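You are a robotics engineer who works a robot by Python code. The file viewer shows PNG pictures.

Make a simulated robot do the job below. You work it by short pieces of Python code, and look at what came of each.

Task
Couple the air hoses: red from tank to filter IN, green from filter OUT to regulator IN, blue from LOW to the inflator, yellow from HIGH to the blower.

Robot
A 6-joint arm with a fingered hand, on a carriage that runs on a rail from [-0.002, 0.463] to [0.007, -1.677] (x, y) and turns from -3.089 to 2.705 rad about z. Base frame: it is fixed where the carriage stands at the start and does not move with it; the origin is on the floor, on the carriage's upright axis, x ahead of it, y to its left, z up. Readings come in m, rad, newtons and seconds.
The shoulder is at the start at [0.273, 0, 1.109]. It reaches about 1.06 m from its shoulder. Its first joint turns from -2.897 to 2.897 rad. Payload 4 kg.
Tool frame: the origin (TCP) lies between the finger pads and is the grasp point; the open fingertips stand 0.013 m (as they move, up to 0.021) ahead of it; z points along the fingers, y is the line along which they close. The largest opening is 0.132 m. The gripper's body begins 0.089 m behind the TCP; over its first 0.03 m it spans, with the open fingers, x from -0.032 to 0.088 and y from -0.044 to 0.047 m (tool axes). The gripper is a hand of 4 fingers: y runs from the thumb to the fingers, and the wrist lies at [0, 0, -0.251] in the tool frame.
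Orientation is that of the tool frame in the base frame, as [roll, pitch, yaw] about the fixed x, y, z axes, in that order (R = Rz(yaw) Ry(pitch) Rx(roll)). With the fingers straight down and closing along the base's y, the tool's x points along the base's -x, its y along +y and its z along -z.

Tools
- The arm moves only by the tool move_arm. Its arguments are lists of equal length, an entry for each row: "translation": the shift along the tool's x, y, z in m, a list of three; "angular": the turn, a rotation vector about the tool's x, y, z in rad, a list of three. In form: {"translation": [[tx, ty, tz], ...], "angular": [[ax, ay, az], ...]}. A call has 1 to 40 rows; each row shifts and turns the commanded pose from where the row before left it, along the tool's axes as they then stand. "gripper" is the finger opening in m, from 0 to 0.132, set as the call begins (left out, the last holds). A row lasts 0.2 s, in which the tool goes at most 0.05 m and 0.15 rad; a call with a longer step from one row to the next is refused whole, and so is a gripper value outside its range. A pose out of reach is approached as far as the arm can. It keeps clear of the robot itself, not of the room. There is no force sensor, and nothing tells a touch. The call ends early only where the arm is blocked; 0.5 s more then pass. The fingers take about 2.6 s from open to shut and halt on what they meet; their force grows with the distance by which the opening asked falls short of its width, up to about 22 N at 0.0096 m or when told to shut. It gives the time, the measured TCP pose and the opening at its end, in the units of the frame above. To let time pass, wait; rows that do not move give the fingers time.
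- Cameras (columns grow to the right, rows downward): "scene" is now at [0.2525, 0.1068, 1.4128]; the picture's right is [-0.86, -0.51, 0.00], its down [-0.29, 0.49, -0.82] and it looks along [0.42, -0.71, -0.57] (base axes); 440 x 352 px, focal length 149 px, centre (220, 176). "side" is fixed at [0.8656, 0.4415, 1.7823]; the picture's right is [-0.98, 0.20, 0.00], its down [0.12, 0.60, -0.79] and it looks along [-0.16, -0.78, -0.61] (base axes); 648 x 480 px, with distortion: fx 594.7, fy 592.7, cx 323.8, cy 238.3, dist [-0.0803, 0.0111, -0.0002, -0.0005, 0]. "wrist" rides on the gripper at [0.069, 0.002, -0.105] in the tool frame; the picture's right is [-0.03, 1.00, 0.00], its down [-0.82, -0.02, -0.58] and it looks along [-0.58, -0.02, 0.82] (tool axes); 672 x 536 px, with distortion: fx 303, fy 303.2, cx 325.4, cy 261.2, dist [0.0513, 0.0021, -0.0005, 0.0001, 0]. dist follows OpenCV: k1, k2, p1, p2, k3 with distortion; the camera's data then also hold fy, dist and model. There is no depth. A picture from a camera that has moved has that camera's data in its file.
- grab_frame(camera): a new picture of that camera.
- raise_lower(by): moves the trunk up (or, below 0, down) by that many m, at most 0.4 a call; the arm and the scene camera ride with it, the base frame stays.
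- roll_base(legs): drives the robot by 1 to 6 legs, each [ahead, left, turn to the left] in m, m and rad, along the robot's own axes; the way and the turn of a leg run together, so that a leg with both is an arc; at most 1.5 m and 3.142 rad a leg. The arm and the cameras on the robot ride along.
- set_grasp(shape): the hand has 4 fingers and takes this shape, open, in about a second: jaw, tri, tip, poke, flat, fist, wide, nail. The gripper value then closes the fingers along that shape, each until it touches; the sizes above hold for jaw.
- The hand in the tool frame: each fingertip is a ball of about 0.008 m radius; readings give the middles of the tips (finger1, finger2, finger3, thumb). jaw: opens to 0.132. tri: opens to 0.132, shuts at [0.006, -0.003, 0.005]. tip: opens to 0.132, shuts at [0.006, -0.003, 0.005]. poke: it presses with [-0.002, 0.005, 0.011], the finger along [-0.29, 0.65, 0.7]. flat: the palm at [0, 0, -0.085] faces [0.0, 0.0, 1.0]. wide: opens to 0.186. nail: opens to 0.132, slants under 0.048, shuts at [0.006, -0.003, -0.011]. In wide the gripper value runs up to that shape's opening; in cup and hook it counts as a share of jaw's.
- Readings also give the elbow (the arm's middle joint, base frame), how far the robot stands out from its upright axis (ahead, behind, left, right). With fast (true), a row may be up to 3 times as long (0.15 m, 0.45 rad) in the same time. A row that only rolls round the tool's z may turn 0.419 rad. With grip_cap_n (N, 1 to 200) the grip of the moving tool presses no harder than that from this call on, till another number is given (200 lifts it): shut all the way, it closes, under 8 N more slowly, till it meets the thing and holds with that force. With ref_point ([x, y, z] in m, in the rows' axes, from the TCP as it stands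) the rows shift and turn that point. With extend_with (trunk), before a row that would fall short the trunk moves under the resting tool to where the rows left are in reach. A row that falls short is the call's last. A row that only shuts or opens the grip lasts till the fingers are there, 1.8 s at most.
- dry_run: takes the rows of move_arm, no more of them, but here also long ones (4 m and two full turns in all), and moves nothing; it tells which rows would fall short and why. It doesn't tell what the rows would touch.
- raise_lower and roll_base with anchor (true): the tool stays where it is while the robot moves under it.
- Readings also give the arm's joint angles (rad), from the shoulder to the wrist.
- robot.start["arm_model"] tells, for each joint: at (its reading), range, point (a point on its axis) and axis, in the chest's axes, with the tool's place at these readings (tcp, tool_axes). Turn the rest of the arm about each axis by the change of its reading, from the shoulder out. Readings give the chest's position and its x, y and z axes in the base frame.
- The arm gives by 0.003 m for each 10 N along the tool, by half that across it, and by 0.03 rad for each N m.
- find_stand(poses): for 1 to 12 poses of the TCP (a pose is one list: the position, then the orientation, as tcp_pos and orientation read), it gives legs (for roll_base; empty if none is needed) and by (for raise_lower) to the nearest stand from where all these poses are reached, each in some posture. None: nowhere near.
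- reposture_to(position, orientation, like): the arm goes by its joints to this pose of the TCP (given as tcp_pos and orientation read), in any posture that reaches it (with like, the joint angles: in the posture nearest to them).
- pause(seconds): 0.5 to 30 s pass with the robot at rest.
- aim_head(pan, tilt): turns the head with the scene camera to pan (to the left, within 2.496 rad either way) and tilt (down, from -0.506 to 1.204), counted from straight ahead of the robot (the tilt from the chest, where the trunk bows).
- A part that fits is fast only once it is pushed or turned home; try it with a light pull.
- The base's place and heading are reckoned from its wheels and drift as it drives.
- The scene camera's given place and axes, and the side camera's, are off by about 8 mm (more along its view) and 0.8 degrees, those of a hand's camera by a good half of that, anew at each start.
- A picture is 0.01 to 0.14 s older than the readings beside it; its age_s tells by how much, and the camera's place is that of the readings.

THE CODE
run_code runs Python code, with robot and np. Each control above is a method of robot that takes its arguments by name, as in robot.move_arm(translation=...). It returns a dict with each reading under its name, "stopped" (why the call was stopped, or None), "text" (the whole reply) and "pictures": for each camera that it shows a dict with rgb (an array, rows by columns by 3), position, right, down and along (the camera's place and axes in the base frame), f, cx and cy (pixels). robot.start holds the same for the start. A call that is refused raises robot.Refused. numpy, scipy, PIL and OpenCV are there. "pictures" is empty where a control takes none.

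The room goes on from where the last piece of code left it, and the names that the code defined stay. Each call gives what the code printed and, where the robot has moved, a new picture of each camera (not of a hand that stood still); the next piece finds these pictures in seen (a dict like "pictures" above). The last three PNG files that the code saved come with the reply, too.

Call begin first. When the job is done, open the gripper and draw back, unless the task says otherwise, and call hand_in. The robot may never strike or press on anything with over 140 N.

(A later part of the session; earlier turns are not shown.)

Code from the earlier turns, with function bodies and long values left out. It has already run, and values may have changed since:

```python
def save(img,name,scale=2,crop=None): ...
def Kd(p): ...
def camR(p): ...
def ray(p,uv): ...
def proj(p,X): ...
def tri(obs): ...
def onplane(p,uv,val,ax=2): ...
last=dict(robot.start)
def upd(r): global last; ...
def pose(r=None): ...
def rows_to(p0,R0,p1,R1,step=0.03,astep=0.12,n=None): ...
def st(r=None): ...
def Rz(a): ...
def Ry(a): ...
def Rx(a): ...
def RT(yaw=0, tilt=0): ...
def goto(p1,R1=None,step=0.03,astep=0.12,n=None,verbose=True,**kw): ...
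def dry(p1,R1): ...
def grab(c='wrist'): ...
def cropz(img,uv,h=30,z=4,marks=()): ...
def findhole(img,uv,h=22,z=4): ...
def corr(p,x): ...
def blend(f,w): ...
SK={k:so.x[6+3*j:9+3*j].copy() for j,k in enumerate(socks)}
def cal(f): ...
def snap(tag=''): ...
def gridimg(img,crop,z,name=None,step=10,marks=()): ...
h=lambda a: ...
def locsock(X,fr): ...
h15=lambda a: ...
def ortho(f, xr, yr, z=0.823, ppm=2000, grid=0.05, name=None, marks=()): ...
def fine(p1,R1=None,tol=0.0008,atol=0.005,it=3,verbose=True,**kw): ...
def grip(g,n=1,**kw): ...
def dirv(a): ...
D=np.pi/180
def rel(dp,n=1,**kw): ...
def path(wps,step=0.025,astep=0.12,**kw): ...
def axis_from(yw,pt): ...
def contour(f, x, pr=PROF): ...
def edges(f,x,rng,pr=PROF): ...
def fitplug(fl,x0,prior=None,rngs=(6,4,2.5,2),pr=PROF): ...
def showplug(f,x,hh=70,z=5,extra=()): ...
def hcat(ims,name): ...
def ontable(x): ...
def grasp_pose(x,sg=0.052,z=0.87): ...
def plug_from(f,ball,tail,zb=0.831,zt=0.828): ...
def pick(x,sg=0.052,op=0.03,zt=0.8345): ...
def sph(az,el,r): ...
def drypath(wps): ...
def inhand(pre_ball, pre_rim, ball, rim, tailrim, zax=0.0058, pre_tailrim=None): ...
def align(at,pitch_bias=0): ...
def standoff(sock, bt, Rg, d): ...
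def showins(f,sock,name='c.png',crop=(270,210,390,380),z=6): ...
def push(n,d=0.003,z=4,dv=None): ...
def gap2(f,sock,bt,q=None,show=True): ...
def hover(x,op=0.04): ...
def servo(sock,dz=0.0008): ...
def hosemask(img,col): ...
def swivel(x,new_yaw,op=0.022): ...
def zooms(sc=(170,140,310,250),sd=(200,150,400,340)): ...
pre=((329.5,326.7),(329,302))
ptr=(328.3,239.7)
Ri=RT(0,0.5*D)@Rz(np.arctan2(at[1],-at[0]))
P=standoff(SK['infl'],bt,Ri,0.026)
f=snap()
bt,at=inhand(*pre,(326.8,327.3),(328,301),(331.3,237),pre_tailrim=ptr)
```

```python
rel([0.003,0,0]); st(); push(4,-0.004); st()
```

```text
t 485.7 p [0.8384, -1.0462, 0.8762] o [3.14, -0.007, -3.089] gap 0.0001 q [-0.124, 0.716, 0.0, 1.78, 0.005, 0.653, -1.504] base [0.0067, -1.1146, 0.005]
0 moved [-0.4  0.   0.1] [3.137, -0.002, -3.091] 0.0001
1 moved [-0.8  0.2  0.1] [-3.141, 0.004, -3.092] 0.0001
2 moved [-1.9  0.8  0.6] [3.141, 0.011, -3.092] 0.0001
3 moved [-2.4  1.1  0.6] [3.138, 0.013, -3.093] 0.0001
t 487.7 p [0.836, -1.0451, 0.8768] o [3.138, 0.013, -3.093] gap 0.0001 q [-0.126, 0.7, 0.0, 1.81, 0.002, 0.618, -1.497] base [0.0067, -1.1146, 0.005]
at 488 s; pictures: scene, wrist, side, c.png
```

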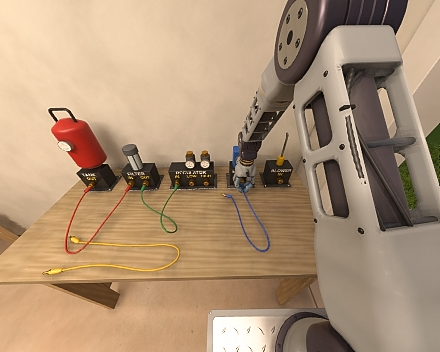

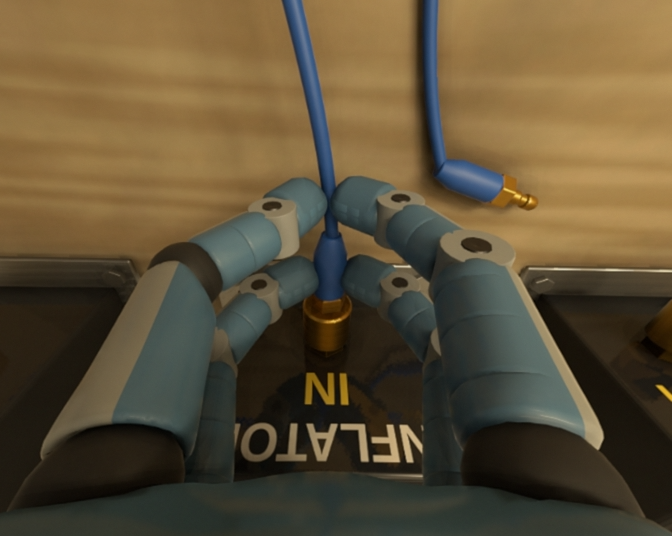

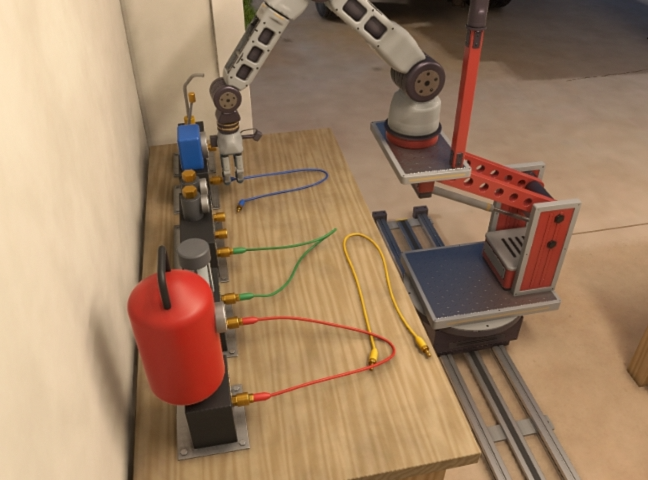

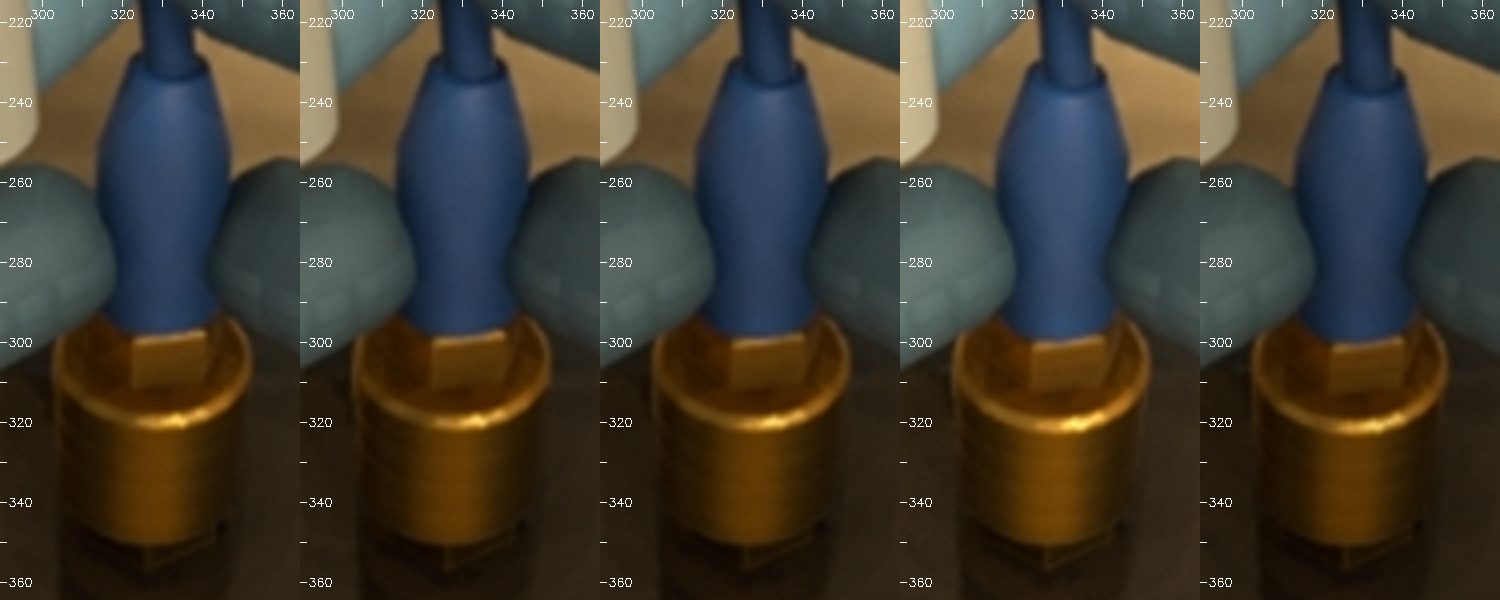

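```python
rel([0.005,0,0]); grip(0.034); rel([-0.02,0,0.05],4); goto([0.76,-0.96,0.95],RT(0)); grip(0.1); upd(robot.pause(seconds=1)); f=snap()
ortho(f,(0.68,0.93),(-1.12,-0.80),z=0.8285,ppm=3200,name='o.png');
```

```text
gap 0.0351 [[0.0183, 0.0258, 0.0041], [-0.0173, 0.0246, 0.0053], [-0.0179, -0.0248, 0.0056], [0.0181, -0.0253, 0.0055]]
err [-0.0015  0.0022 -0.0002] [-0.0026 -0.003  -0.0046]
t 491.7 p [0.7585, -0.9578, 0.9498] o [-3.139, 0.003, 3.137] gap 0.0347 q [-0.319, 0.485, 0.0, 1.963, -0.007, 0.689, -1.244] base [0.0067, -1.1146, 0.005]
gap 0.0983 [[0.0181, 0.0578, 0.0062], [-0.0183, 0.0575, 0.0056], [-0.0179, -0.0583, 0.0058], [0.0181, -0.0575, 0.0048]]
at 494 s; pictures: scene, wrist, side, o.png
```

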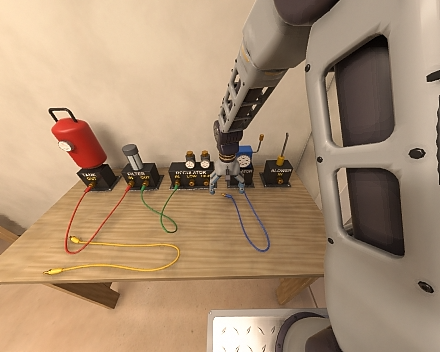

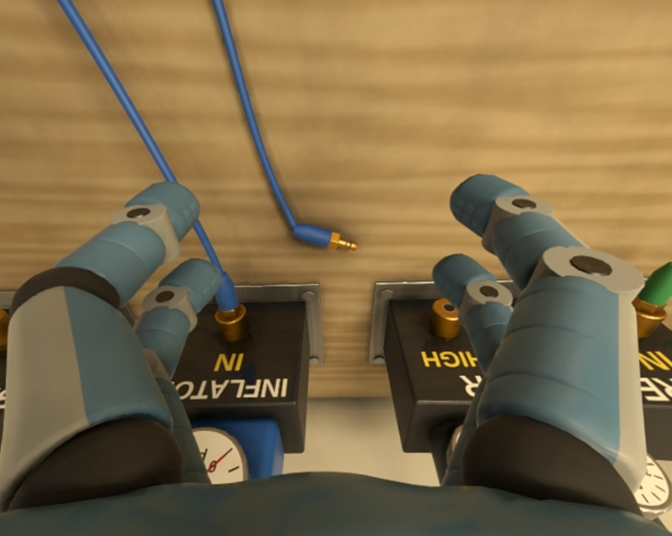

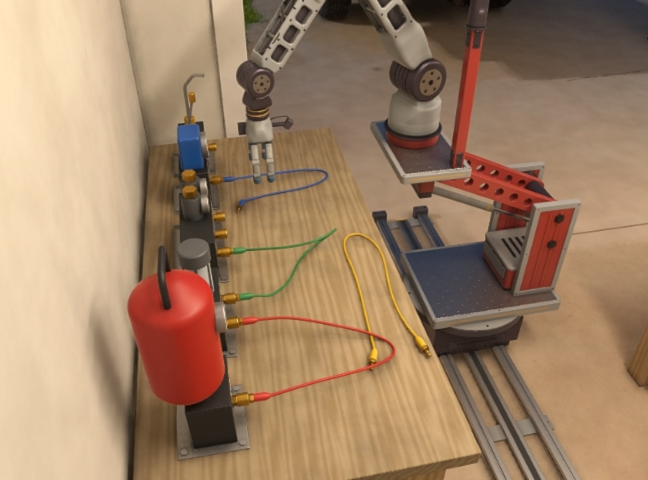

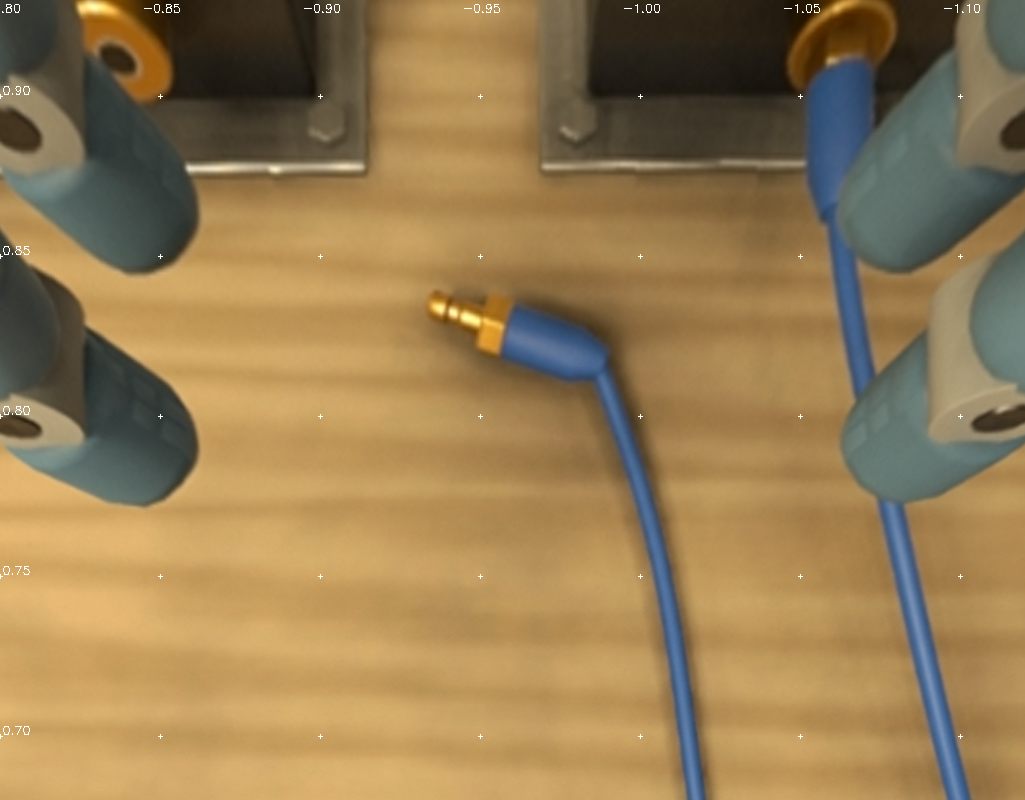

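```python
xb=plug_from(f,(353.5,246.5),(293,231),0.8285,0.8285)
P,Rg=grasp_pose(xb); P=P+Rg@np.array([0,0.007,0]); grip(0.034); goto([P[0],P[1],0.94],Rg); fine(P,Rg,it=1,step=0.015); f=snap()
gridimg(f['rgb'],(240,130,430,320),5,'c.png');
```

```text
ball [ 0.8352 -0.9365  0.8285] tail [ 0.8184 -0.9891  0.8285] len 0.055238200005480145 yaw 72.23721031992137
gap 0.033 [[0.0178, 0.0236, 0.0048], [-0.0175, 0.0237, 0.0049], [-0.0182, -0.0232, 0.0052], [0.0176, -0.0257, 0.0052]]
err [-0.0014 -0.0022  0.0004] [-0.0002  0.0059  0.0048]
t 498.8 p [0.8124, -0.9825, 0.9404] o [3.136, -0.002, -1.876] gap 0.0335 q [-0.246, 0.585, 0.0, 1.81, 0.002, 0.752, -2.594] base [0.0067, -1.1146, 0.005]
err [-0.0007  0.0006  0.0005] [ 0.0001 -0.0028 -0.0102]
t 500.8 p [0.8131, -0.9797, 0.8705] o [-3.139, 0.001, -1.891] gap 0.0335 q [-0.248, 0.698, 0.0, 1.834, -0.002, 0.607, -2.576] base [0.0067, -1.1146, 0.005]
at 501 s; pictures: scene, wrist, side, c.png
```

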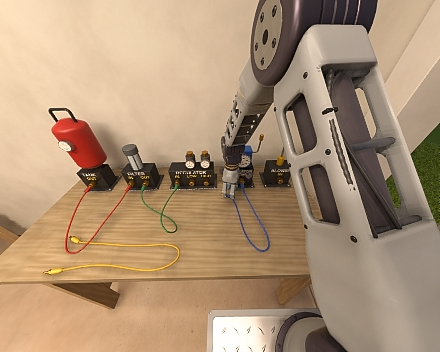

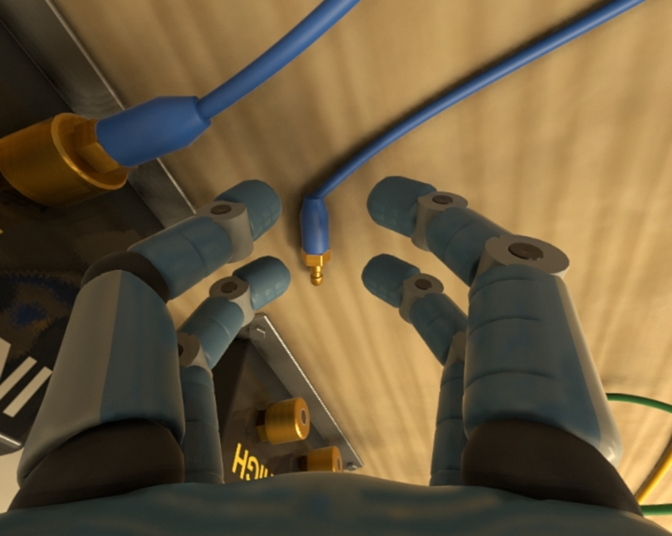

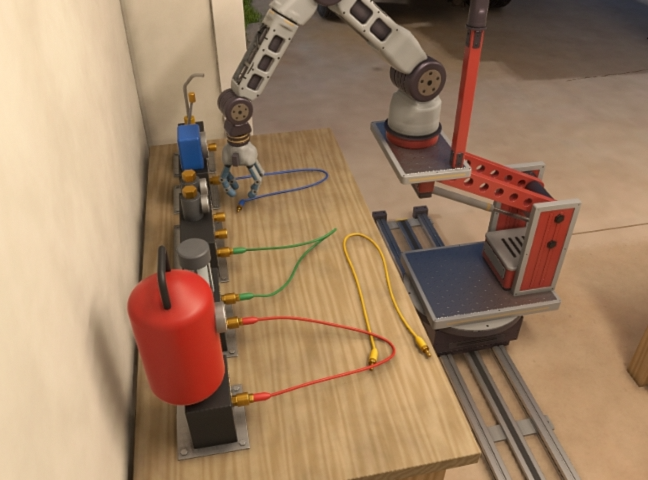

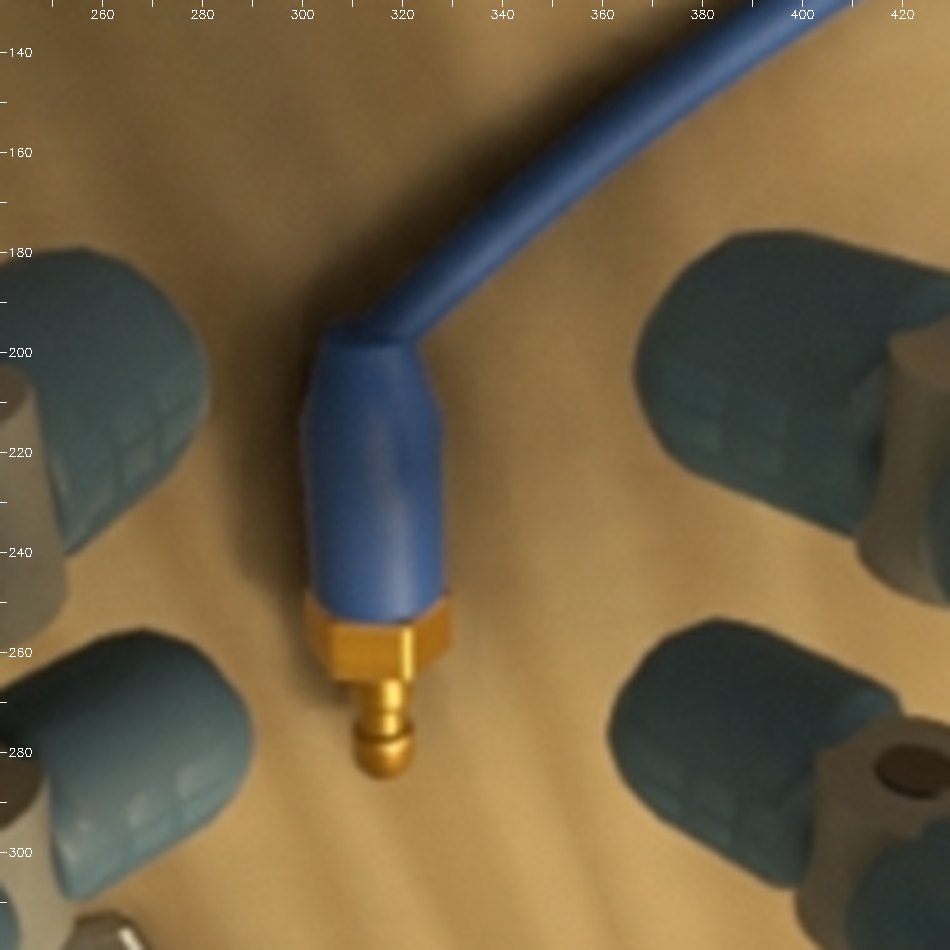

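```python
xb=plug_from(f,(316.3,279.3),(313.5,195.5),0.8285,0.8285)
P,Rg=grasp_pose(xb,0.051,0.848); P=P+Rg@np.array([0,0.007,0]); fine(P,Rg,it=2,tol=0.001,step=0.012)
rel([0,0,0.8345-pose()[0][2]],3); st(); a=snap(); gridimg(a['rgb'],(240,130,430,350),4,'c.png');
```

```text
ball [ 0.8362 -0.9356  0.8285] tail [ 0.8182 -0.9887  0.8285] len 0.05604107401075996 yaw 71.31384473652074
err [-0.0004 -0.0005  0.0019] [-0.0015 -0.0012 -0.0001]
t 502.8 p [0.814, -0.9786, 0.8499] o [-3.14, -0.001, -1.897] gap 0.0335 q [-0.25, 0.742, 0.0, 1.827, -0.002, 0.571, -2.566] base [0.0067, -1.1146, 0.005]
t 503.8 p [0.8146, -0.9784, 0.8345] o [-3.14, -0.001, -1.897] gap 0.0335 q [-0.251, 0.77, 0.0, 1.824, -0.002, 0.546, -2.566] base [0.0067, -1.1146, 0.005]
at 504 s; pictures: scene, wrist, side, c.png
```

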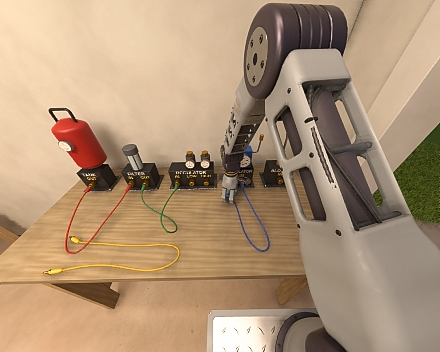

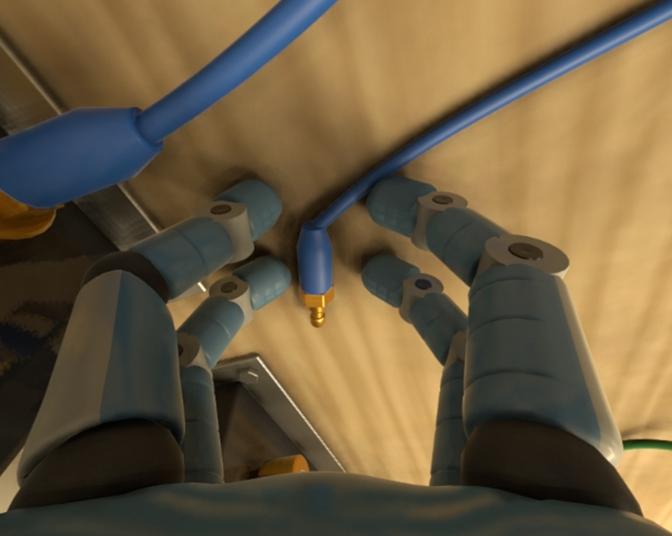

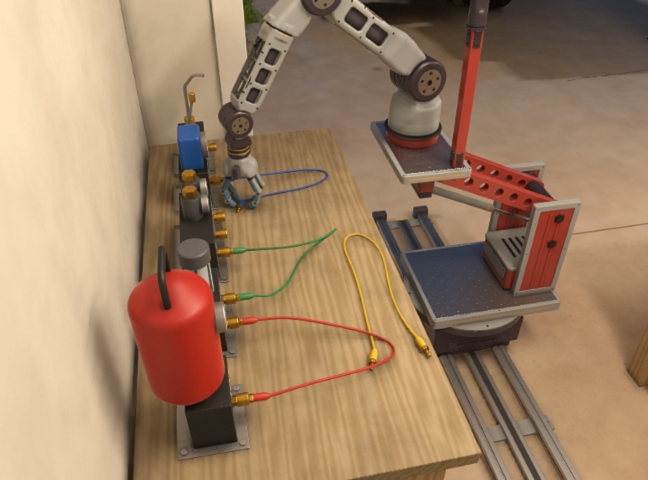

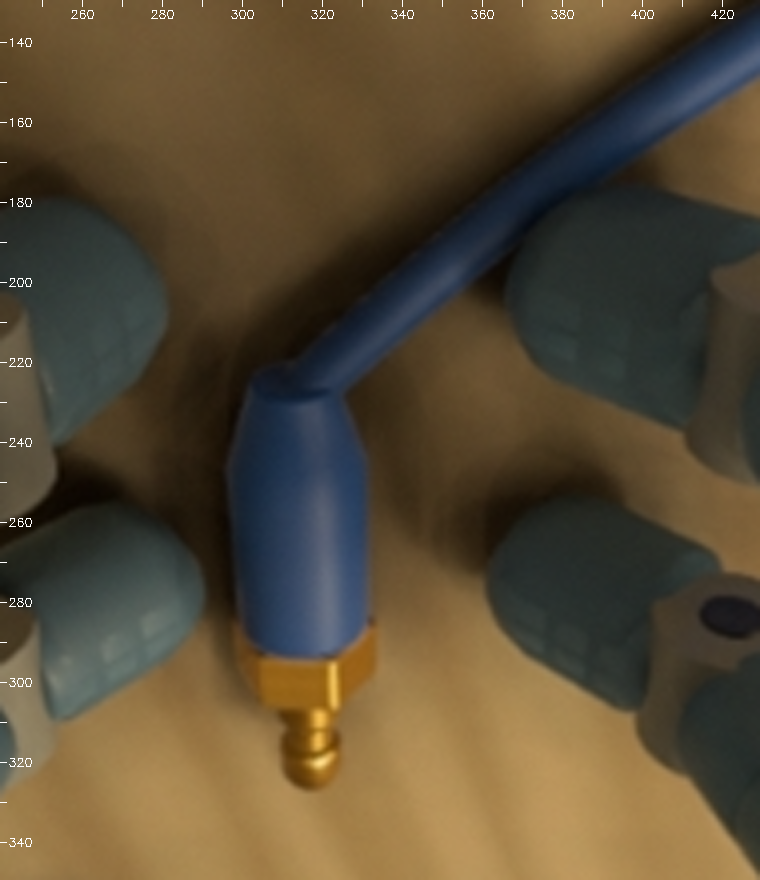

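```python
r=upd(robot.move_arm(translation=[[0,-0.0025,0]]*2,angular=[[0,0,0]]*2,gripper=0.02)); b=snap()
grip(0.0); grip(0.0); c=snap()
hcat([gridimg(k['rgb'],(260,170,400,350),3) for k in (a,b,c)],'c.png')
```

```text
gap 0.0142 [[0.0183, 0.0073, 0.0022], [-0.0171, 0.0131, 0.0043], [-0.0184, -0.0131, 0.0039], [0.018, -0.0093, 0.0028]]
gap 0.0141 [[0.0183, 0.0073, 0.0022], [-0.0171, 0.0131, 0.0043], [-0.0184, -0.0131, 0.0039], [0.0184, -0.0084, 0.0019]]
at 506 s; pictures: scene, wrist, side, c.png
```

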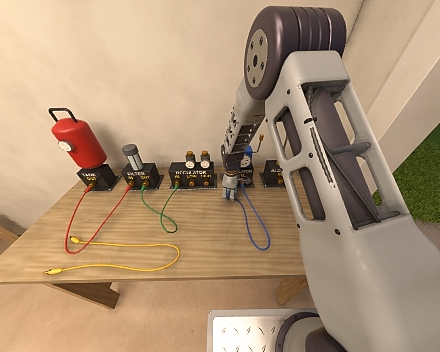

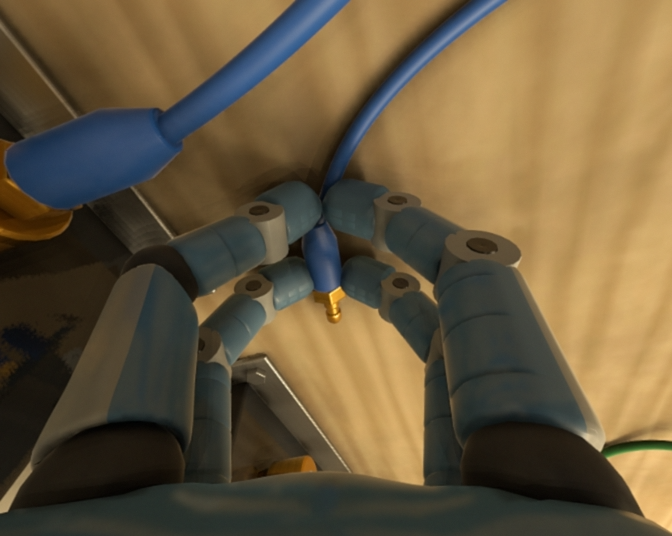

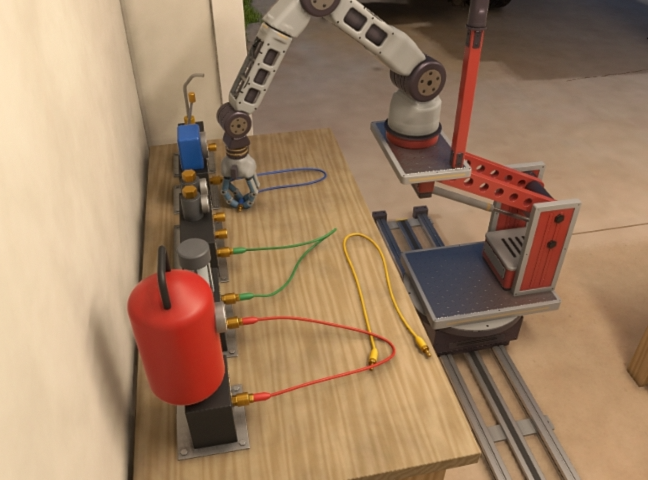

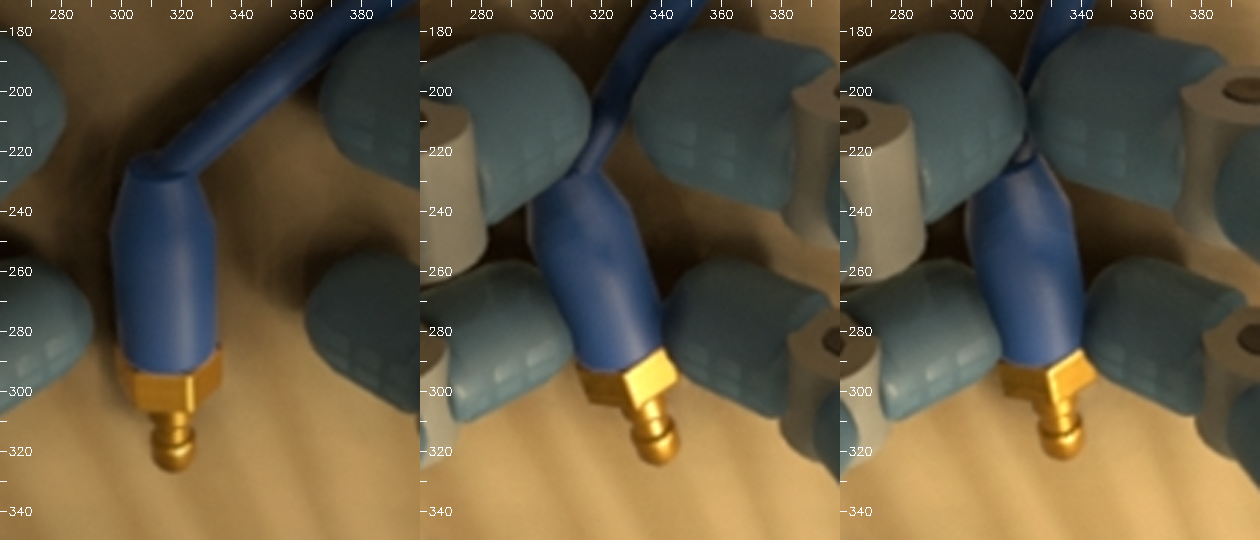

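```python
rel([0,0,0.012],3); grip(0.0); d1=snap(); rel([-0.01,0.005,0.012],3); print(last['finger_gap'],last['fingertips']); d2=snap()
hcat([gridimg(k['rgb'],(260,170,400,350),4) for k in (d1,d2)],'c.png')
```

```text
gap 0.0115 [[0.0176, 0.0076, 0.003], [-0.0171, 0.0131, 0.0043], [-0.0183, -0.0125, 0.0048], [0.0184, -0.0093, 0.0033]]
0.011 [[0.0176, 0.0076, 0.003], [-0.0171, 0.0131, 0.0043], [-0.0179, -0.0127, 0.0038], [0.0184, -0.0093, 0.0033]]
at 508 s; pictures: scene, wrist, side, c.png
```

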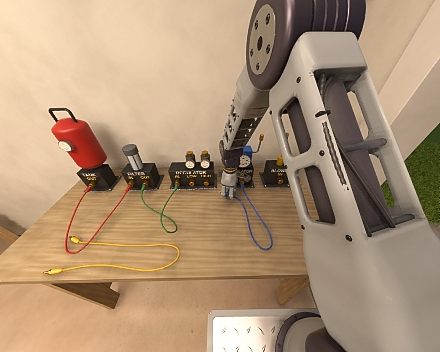

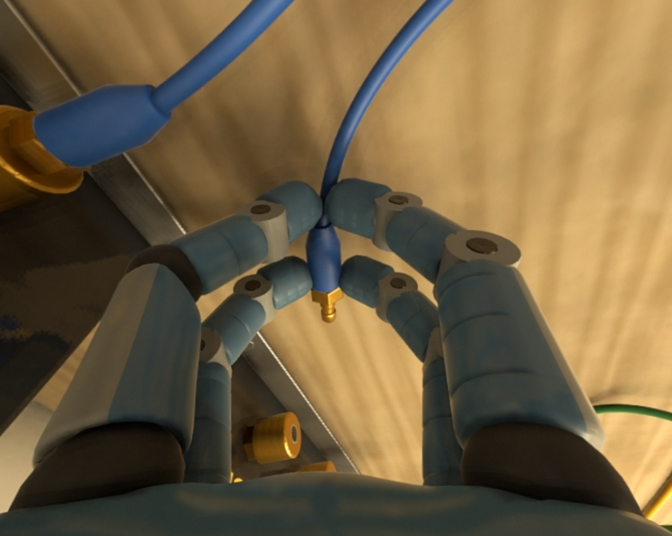

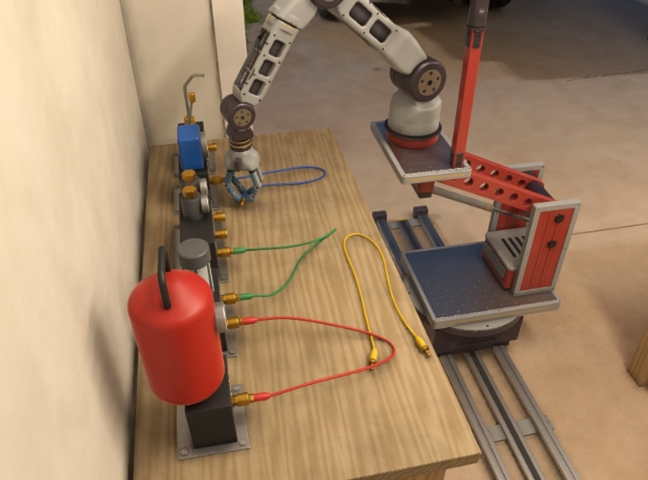

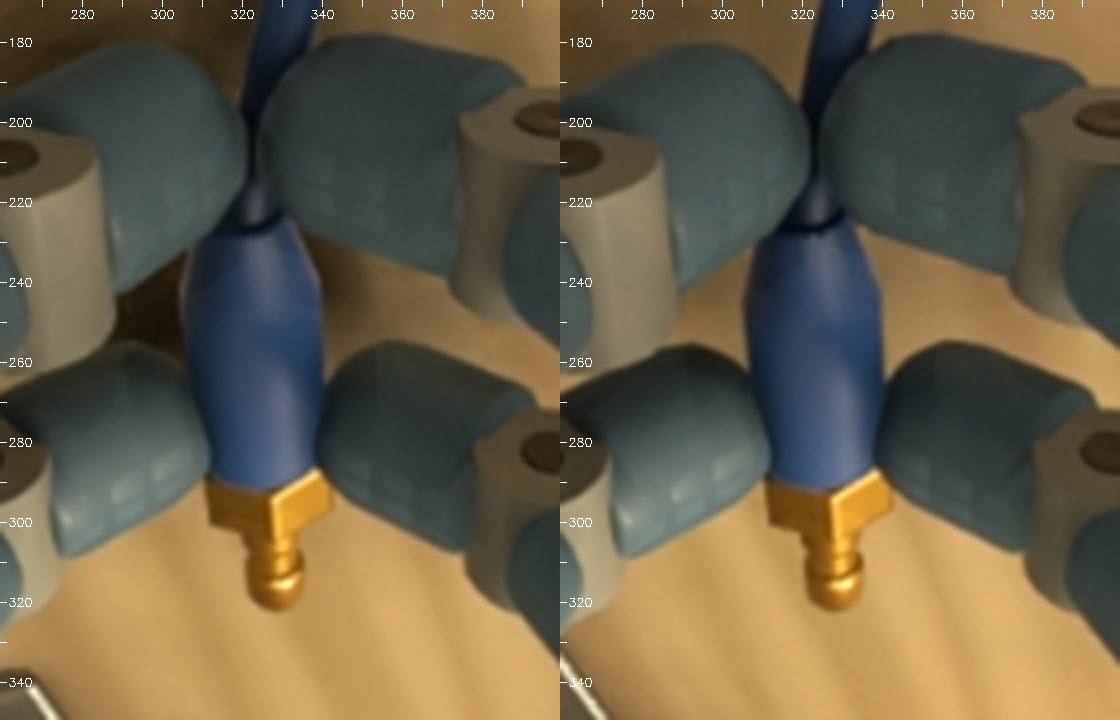

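```python
pre=((317.3,319.5),(315.5,294.3)); ptr=(312.5,229.7)
bt,at=inhand(*pre,(328,315.3),(325.5,292),(322.5,228.7),pre_tailrim=ptr)
Ri=RT(0,0)@Rz(np.arctan2(at[1],-at[0]))
P=standoff(SK['low'],bt,Ri,0.026); print(P)
path([([0.78,-0.92,0.878],RT(50*D)),([0.775,-0.83,0.878],RT(20*D)),(P-[0.015,0,0],Ri),(P,Ri)],step=0.015,astep=0.08)
f=snap(); showins(f,SK['low']);
```

```text
pre [-0.0459 -0.006   0.0046] [0.295  2.1073] [ 0.1 -0.3 -0.1  0.8  0.   0.  -0.4]
held [-0.0459 -0.0005  0.0075] [1.7554 0.0457] [-0.3 -0.2  0.4  0.4 -0.1 -0.3 -0.1]
[ 0.798  -0.7819  0.8779]
err [ 0.0005 -0.0009 -0.0002] [0.0018 0.0079 0.001 ]
t 512.5 p [0.7985, -0.7828, 0.8777] o [3.14, -0.008, 3.112] gap 0.0089 q [-0.565, 0.801, 0.0, 1.585, 0.009, 0.759, -0.983] base [0.0067, -1.1146, 0.005]
at 513 s; pictures: scene, wrist, side, c.png
```

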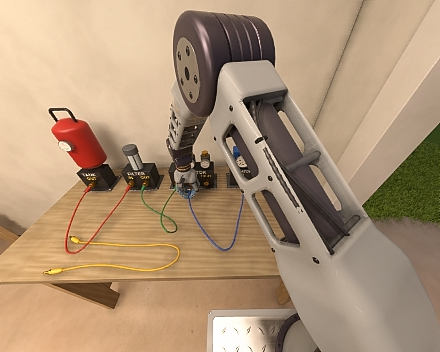

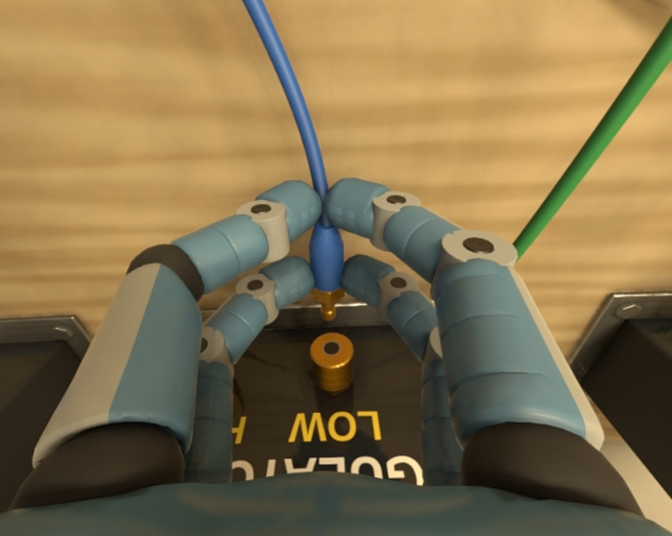

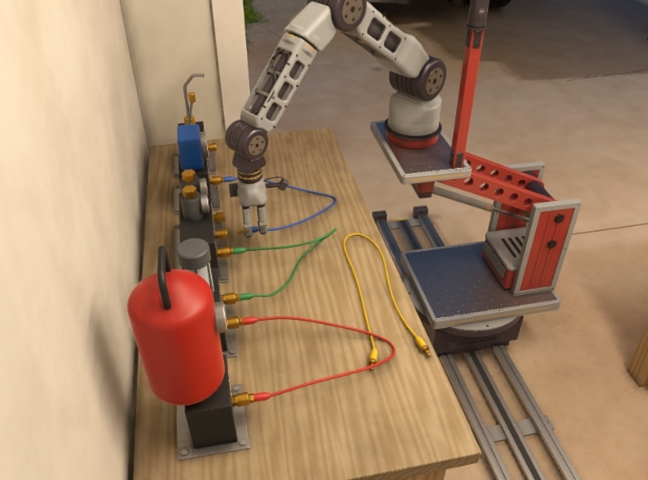

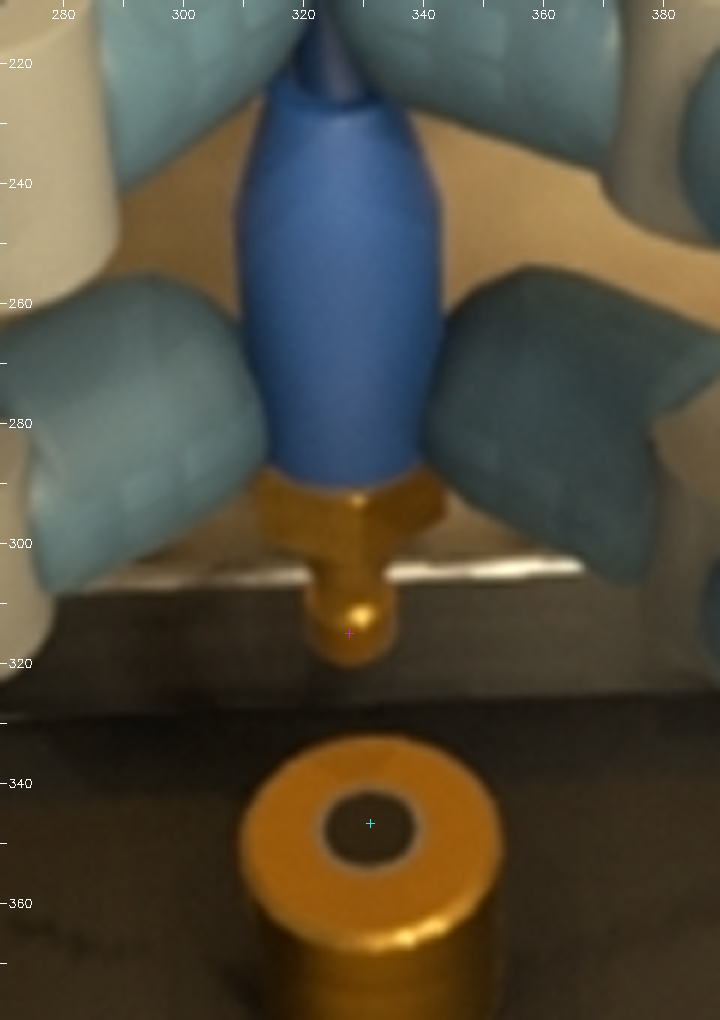

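```python
b1,a1=inhand(*pre,(328,313),(327,291),(325.5,228.5),pre_tailrim=ptr)
b2,a2=inhand((328,313),(327,291),(328,313),(327,291),(325.5,228.5),pre_tailrim=(325.5,228.5))
bt=(b1+b2)/2; at=(a1+a2)/2
Ri=RT(0,3*D)@Rz(np.arctan2(at[1],-at[0]))
goto(standoff(SK['low'],bt,Ri,0.026),Ri,astep=0.03)
servo(SK['low']); push(4)
```

```text
pre [-0.0459 -0.006   0.0046] [0.295  2.1073] [ 0.1 -0.3 -0.1  0.8  0.   0.  -0.4]
held [-0.0459 -0.0004  0.0091] [ 0.5175 -1.4425] [-0.1 -0.1  0.1  0.2 -0.  -0.1 -0. ]
pre [-0.044  -0.0004  0.0073] [ 0.4994 -2.7538] [-0.1 -0.3  0.1  0.7  0.  -0.  -0.3]
held [-0.044  -0.0004  0.0074] [ 0.4999 -2.7213] [-0.1 -0.3  0.1  0.6 -0.1 -0.3 -0.1]
err [ 0.0002 -0.0006 -0.0023] [ 0.0031 -0.0037 -0.0015]
t 513.4 p [0.7987, -0.7836, 0.8739] o [3.138, 0.056, 3.131] gap 0.0089 q [-0.579, 0.784, 0.0, 1.637, -0.045, 0.674, -0.949] base [0.0067, -1.1146, 0.005]
hole px [329.7978 345.1523] X [ 0.8695 -0.7843  0.87  ] ball [ 0.8443 -0.7848  0.868 ] gap [0.0252 0.0006 0.002 ]
hole px [327.9087 328.7803] X [ 0.871  -0.7839  0.87  ] ball [ 0.8555 -0.7836  0.8719] gap [ 0.0155 -0.0003 -0.0019]
hole px [328.5474 331.0366] X [ 0.8709 -0.784   0.87  ] ball [ 0.8556 -0.784   0.8701] gap [ 0.0153  0.     -0.0001]
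t 515.7 p [0.8177, -0.7823, 0.8777] o [3.138, 0.056, 3.129] gap 0.0089 q [-0.564, 0.806, 0.0, 1.576, -0.042, 0.71, -0.967] base [0.0067, -1.1146, 0.005]
0 moved [ 3.2 -0.2 -0.6] [3.138, 0.056, 3.129] 0.0089
1 moved [ 5.4 -1.1 -1.9] [3.14, 0.056, 3.129] 0.0089
2 moved [ 8.2  0.1 -0.1] [3.138, 0.056, 3.131] 0.0086
3 moved [12.1 -0.5 -0.6] [3.139, 0.054, 3.132] 0.0083
at 518 s; pictures: scene, wrist, side, c.png
```

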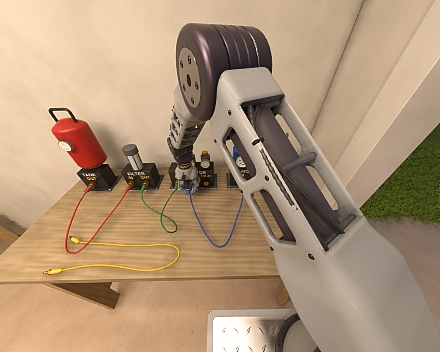

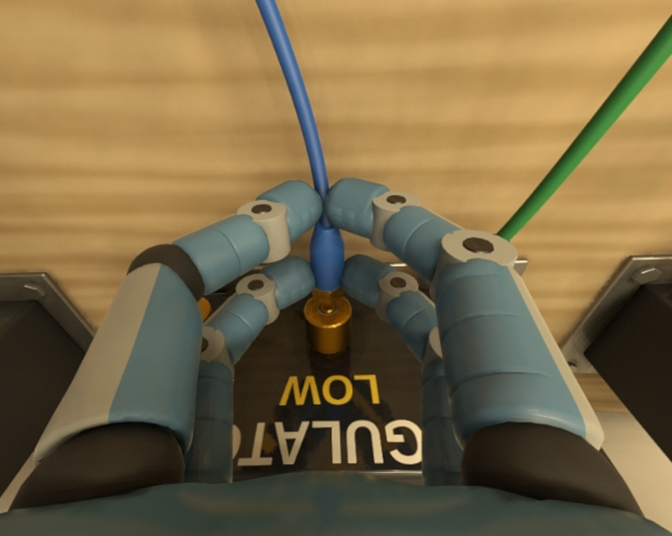

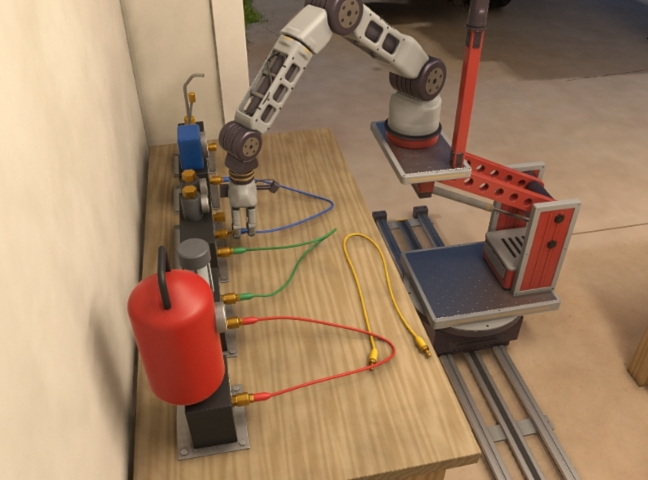

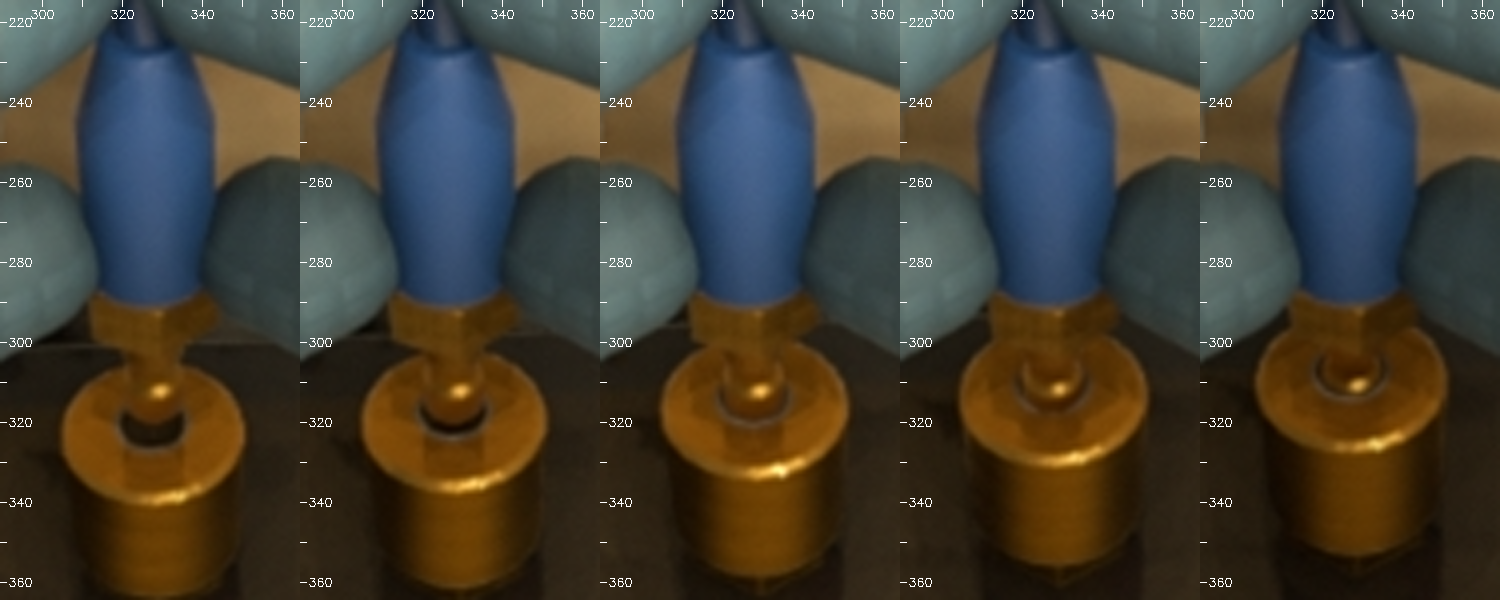

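```python
rel([0,0,-0.0013]); push(5,0.0038,z=3); st()
```

```text
0 moved [ 1.2 -0.2 -0.4] [3.139, 0.054, 3.131] 0.0079
1 moved [ 6.6  0.3 -0.9] [3.139, 0.052, 3.131] 0.0079
2 moved [ 7.2  0.8 -2.1] [3.141, 0.052, 3.132] 0.0079
3 moved [10.5  1.4 -2.7] [3.141, 0.052, 3.132] 0.0079
4 moved [11.5  1.4 -1.2] [-3.141, 0.049, 3.132] 0.0079
t 521.2 p [0.8413, -0.7815, 0.8758] o [-3.141, 0.049, 3.132] gap 0.0079 q [-0.543, 0.853, 0.0, 1.484, -0.038, 0.766, -0.995] base [0.0067, -1.1146, 0.005]
at 521 s; pictures: scene, wrist, side, c.png
```

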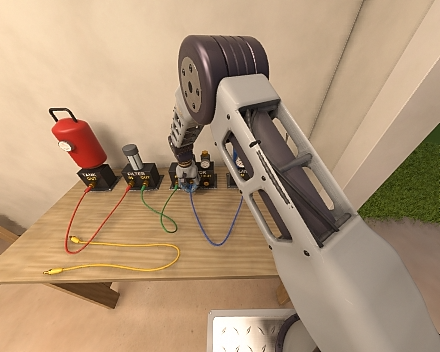

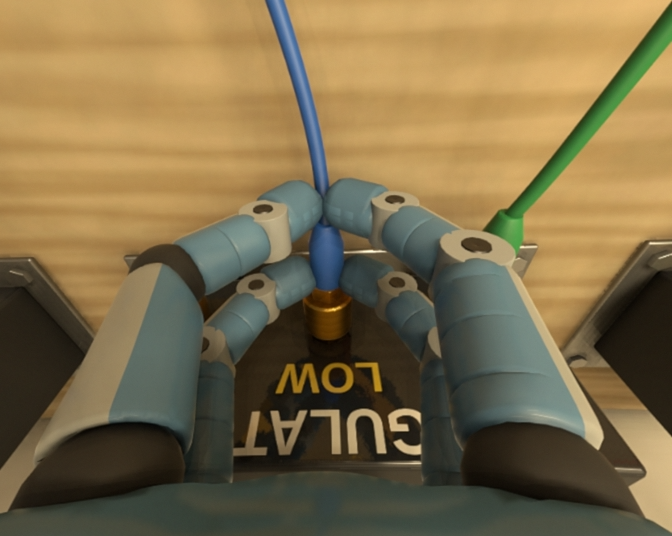

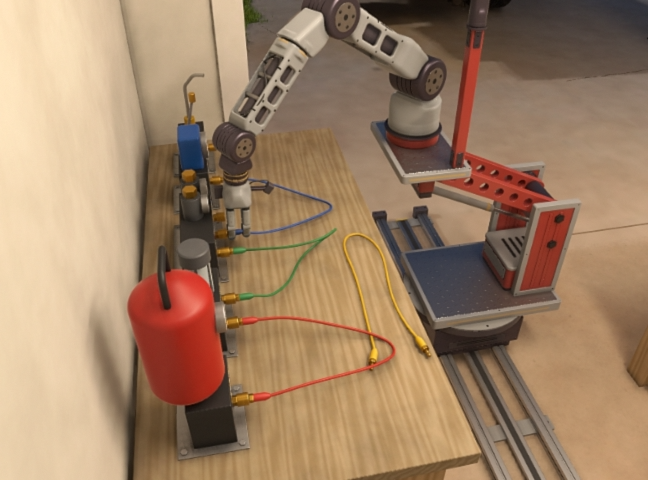

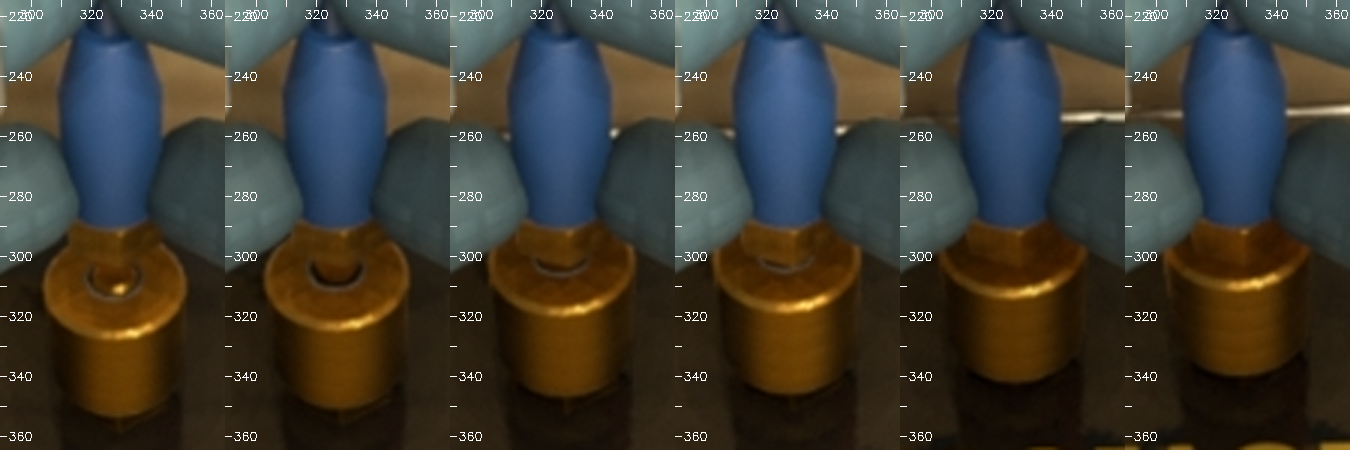

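```python
rel([0.003,0,0]); st(); push(4,-0.0045); st()
```

```text
t 521.7 p [0.8417, -0.7816, 0.8757] o [-3.139, 0.044, 3.135] gap 0.0079 q [-0.541, 0.855, 0.0, 1.477, -0.037, 0.773, -0.998] base [0.0067, -1.1146, 0.005]
0 moved [-0.5 -0.2  0.1] [-3.14, 0.052, 3.132] 0.0079
1 moved [-1.3 -1.1  0. ] [3.138, 0.056, 3.132] 0.0079
2 moved [-1.9 -2.2  1.2] [3.138, 0.059, 3.131] 0.008
3 moved [-3.1 -2.5  0.8] [3.136, 0.063, 3.133] 0.008
t 523.8 p [0.8386, -0.7841, 0.8765] o [3.136, 0.063, 3.133] gap 0.008 q [-0.546, 0.836, 0.0, 1.515, -0.042, 0.735, -0.986] base [0.0067, -1.1146, 0.005]
at 524 s; pictures: scene, wrist, side, c.png
```

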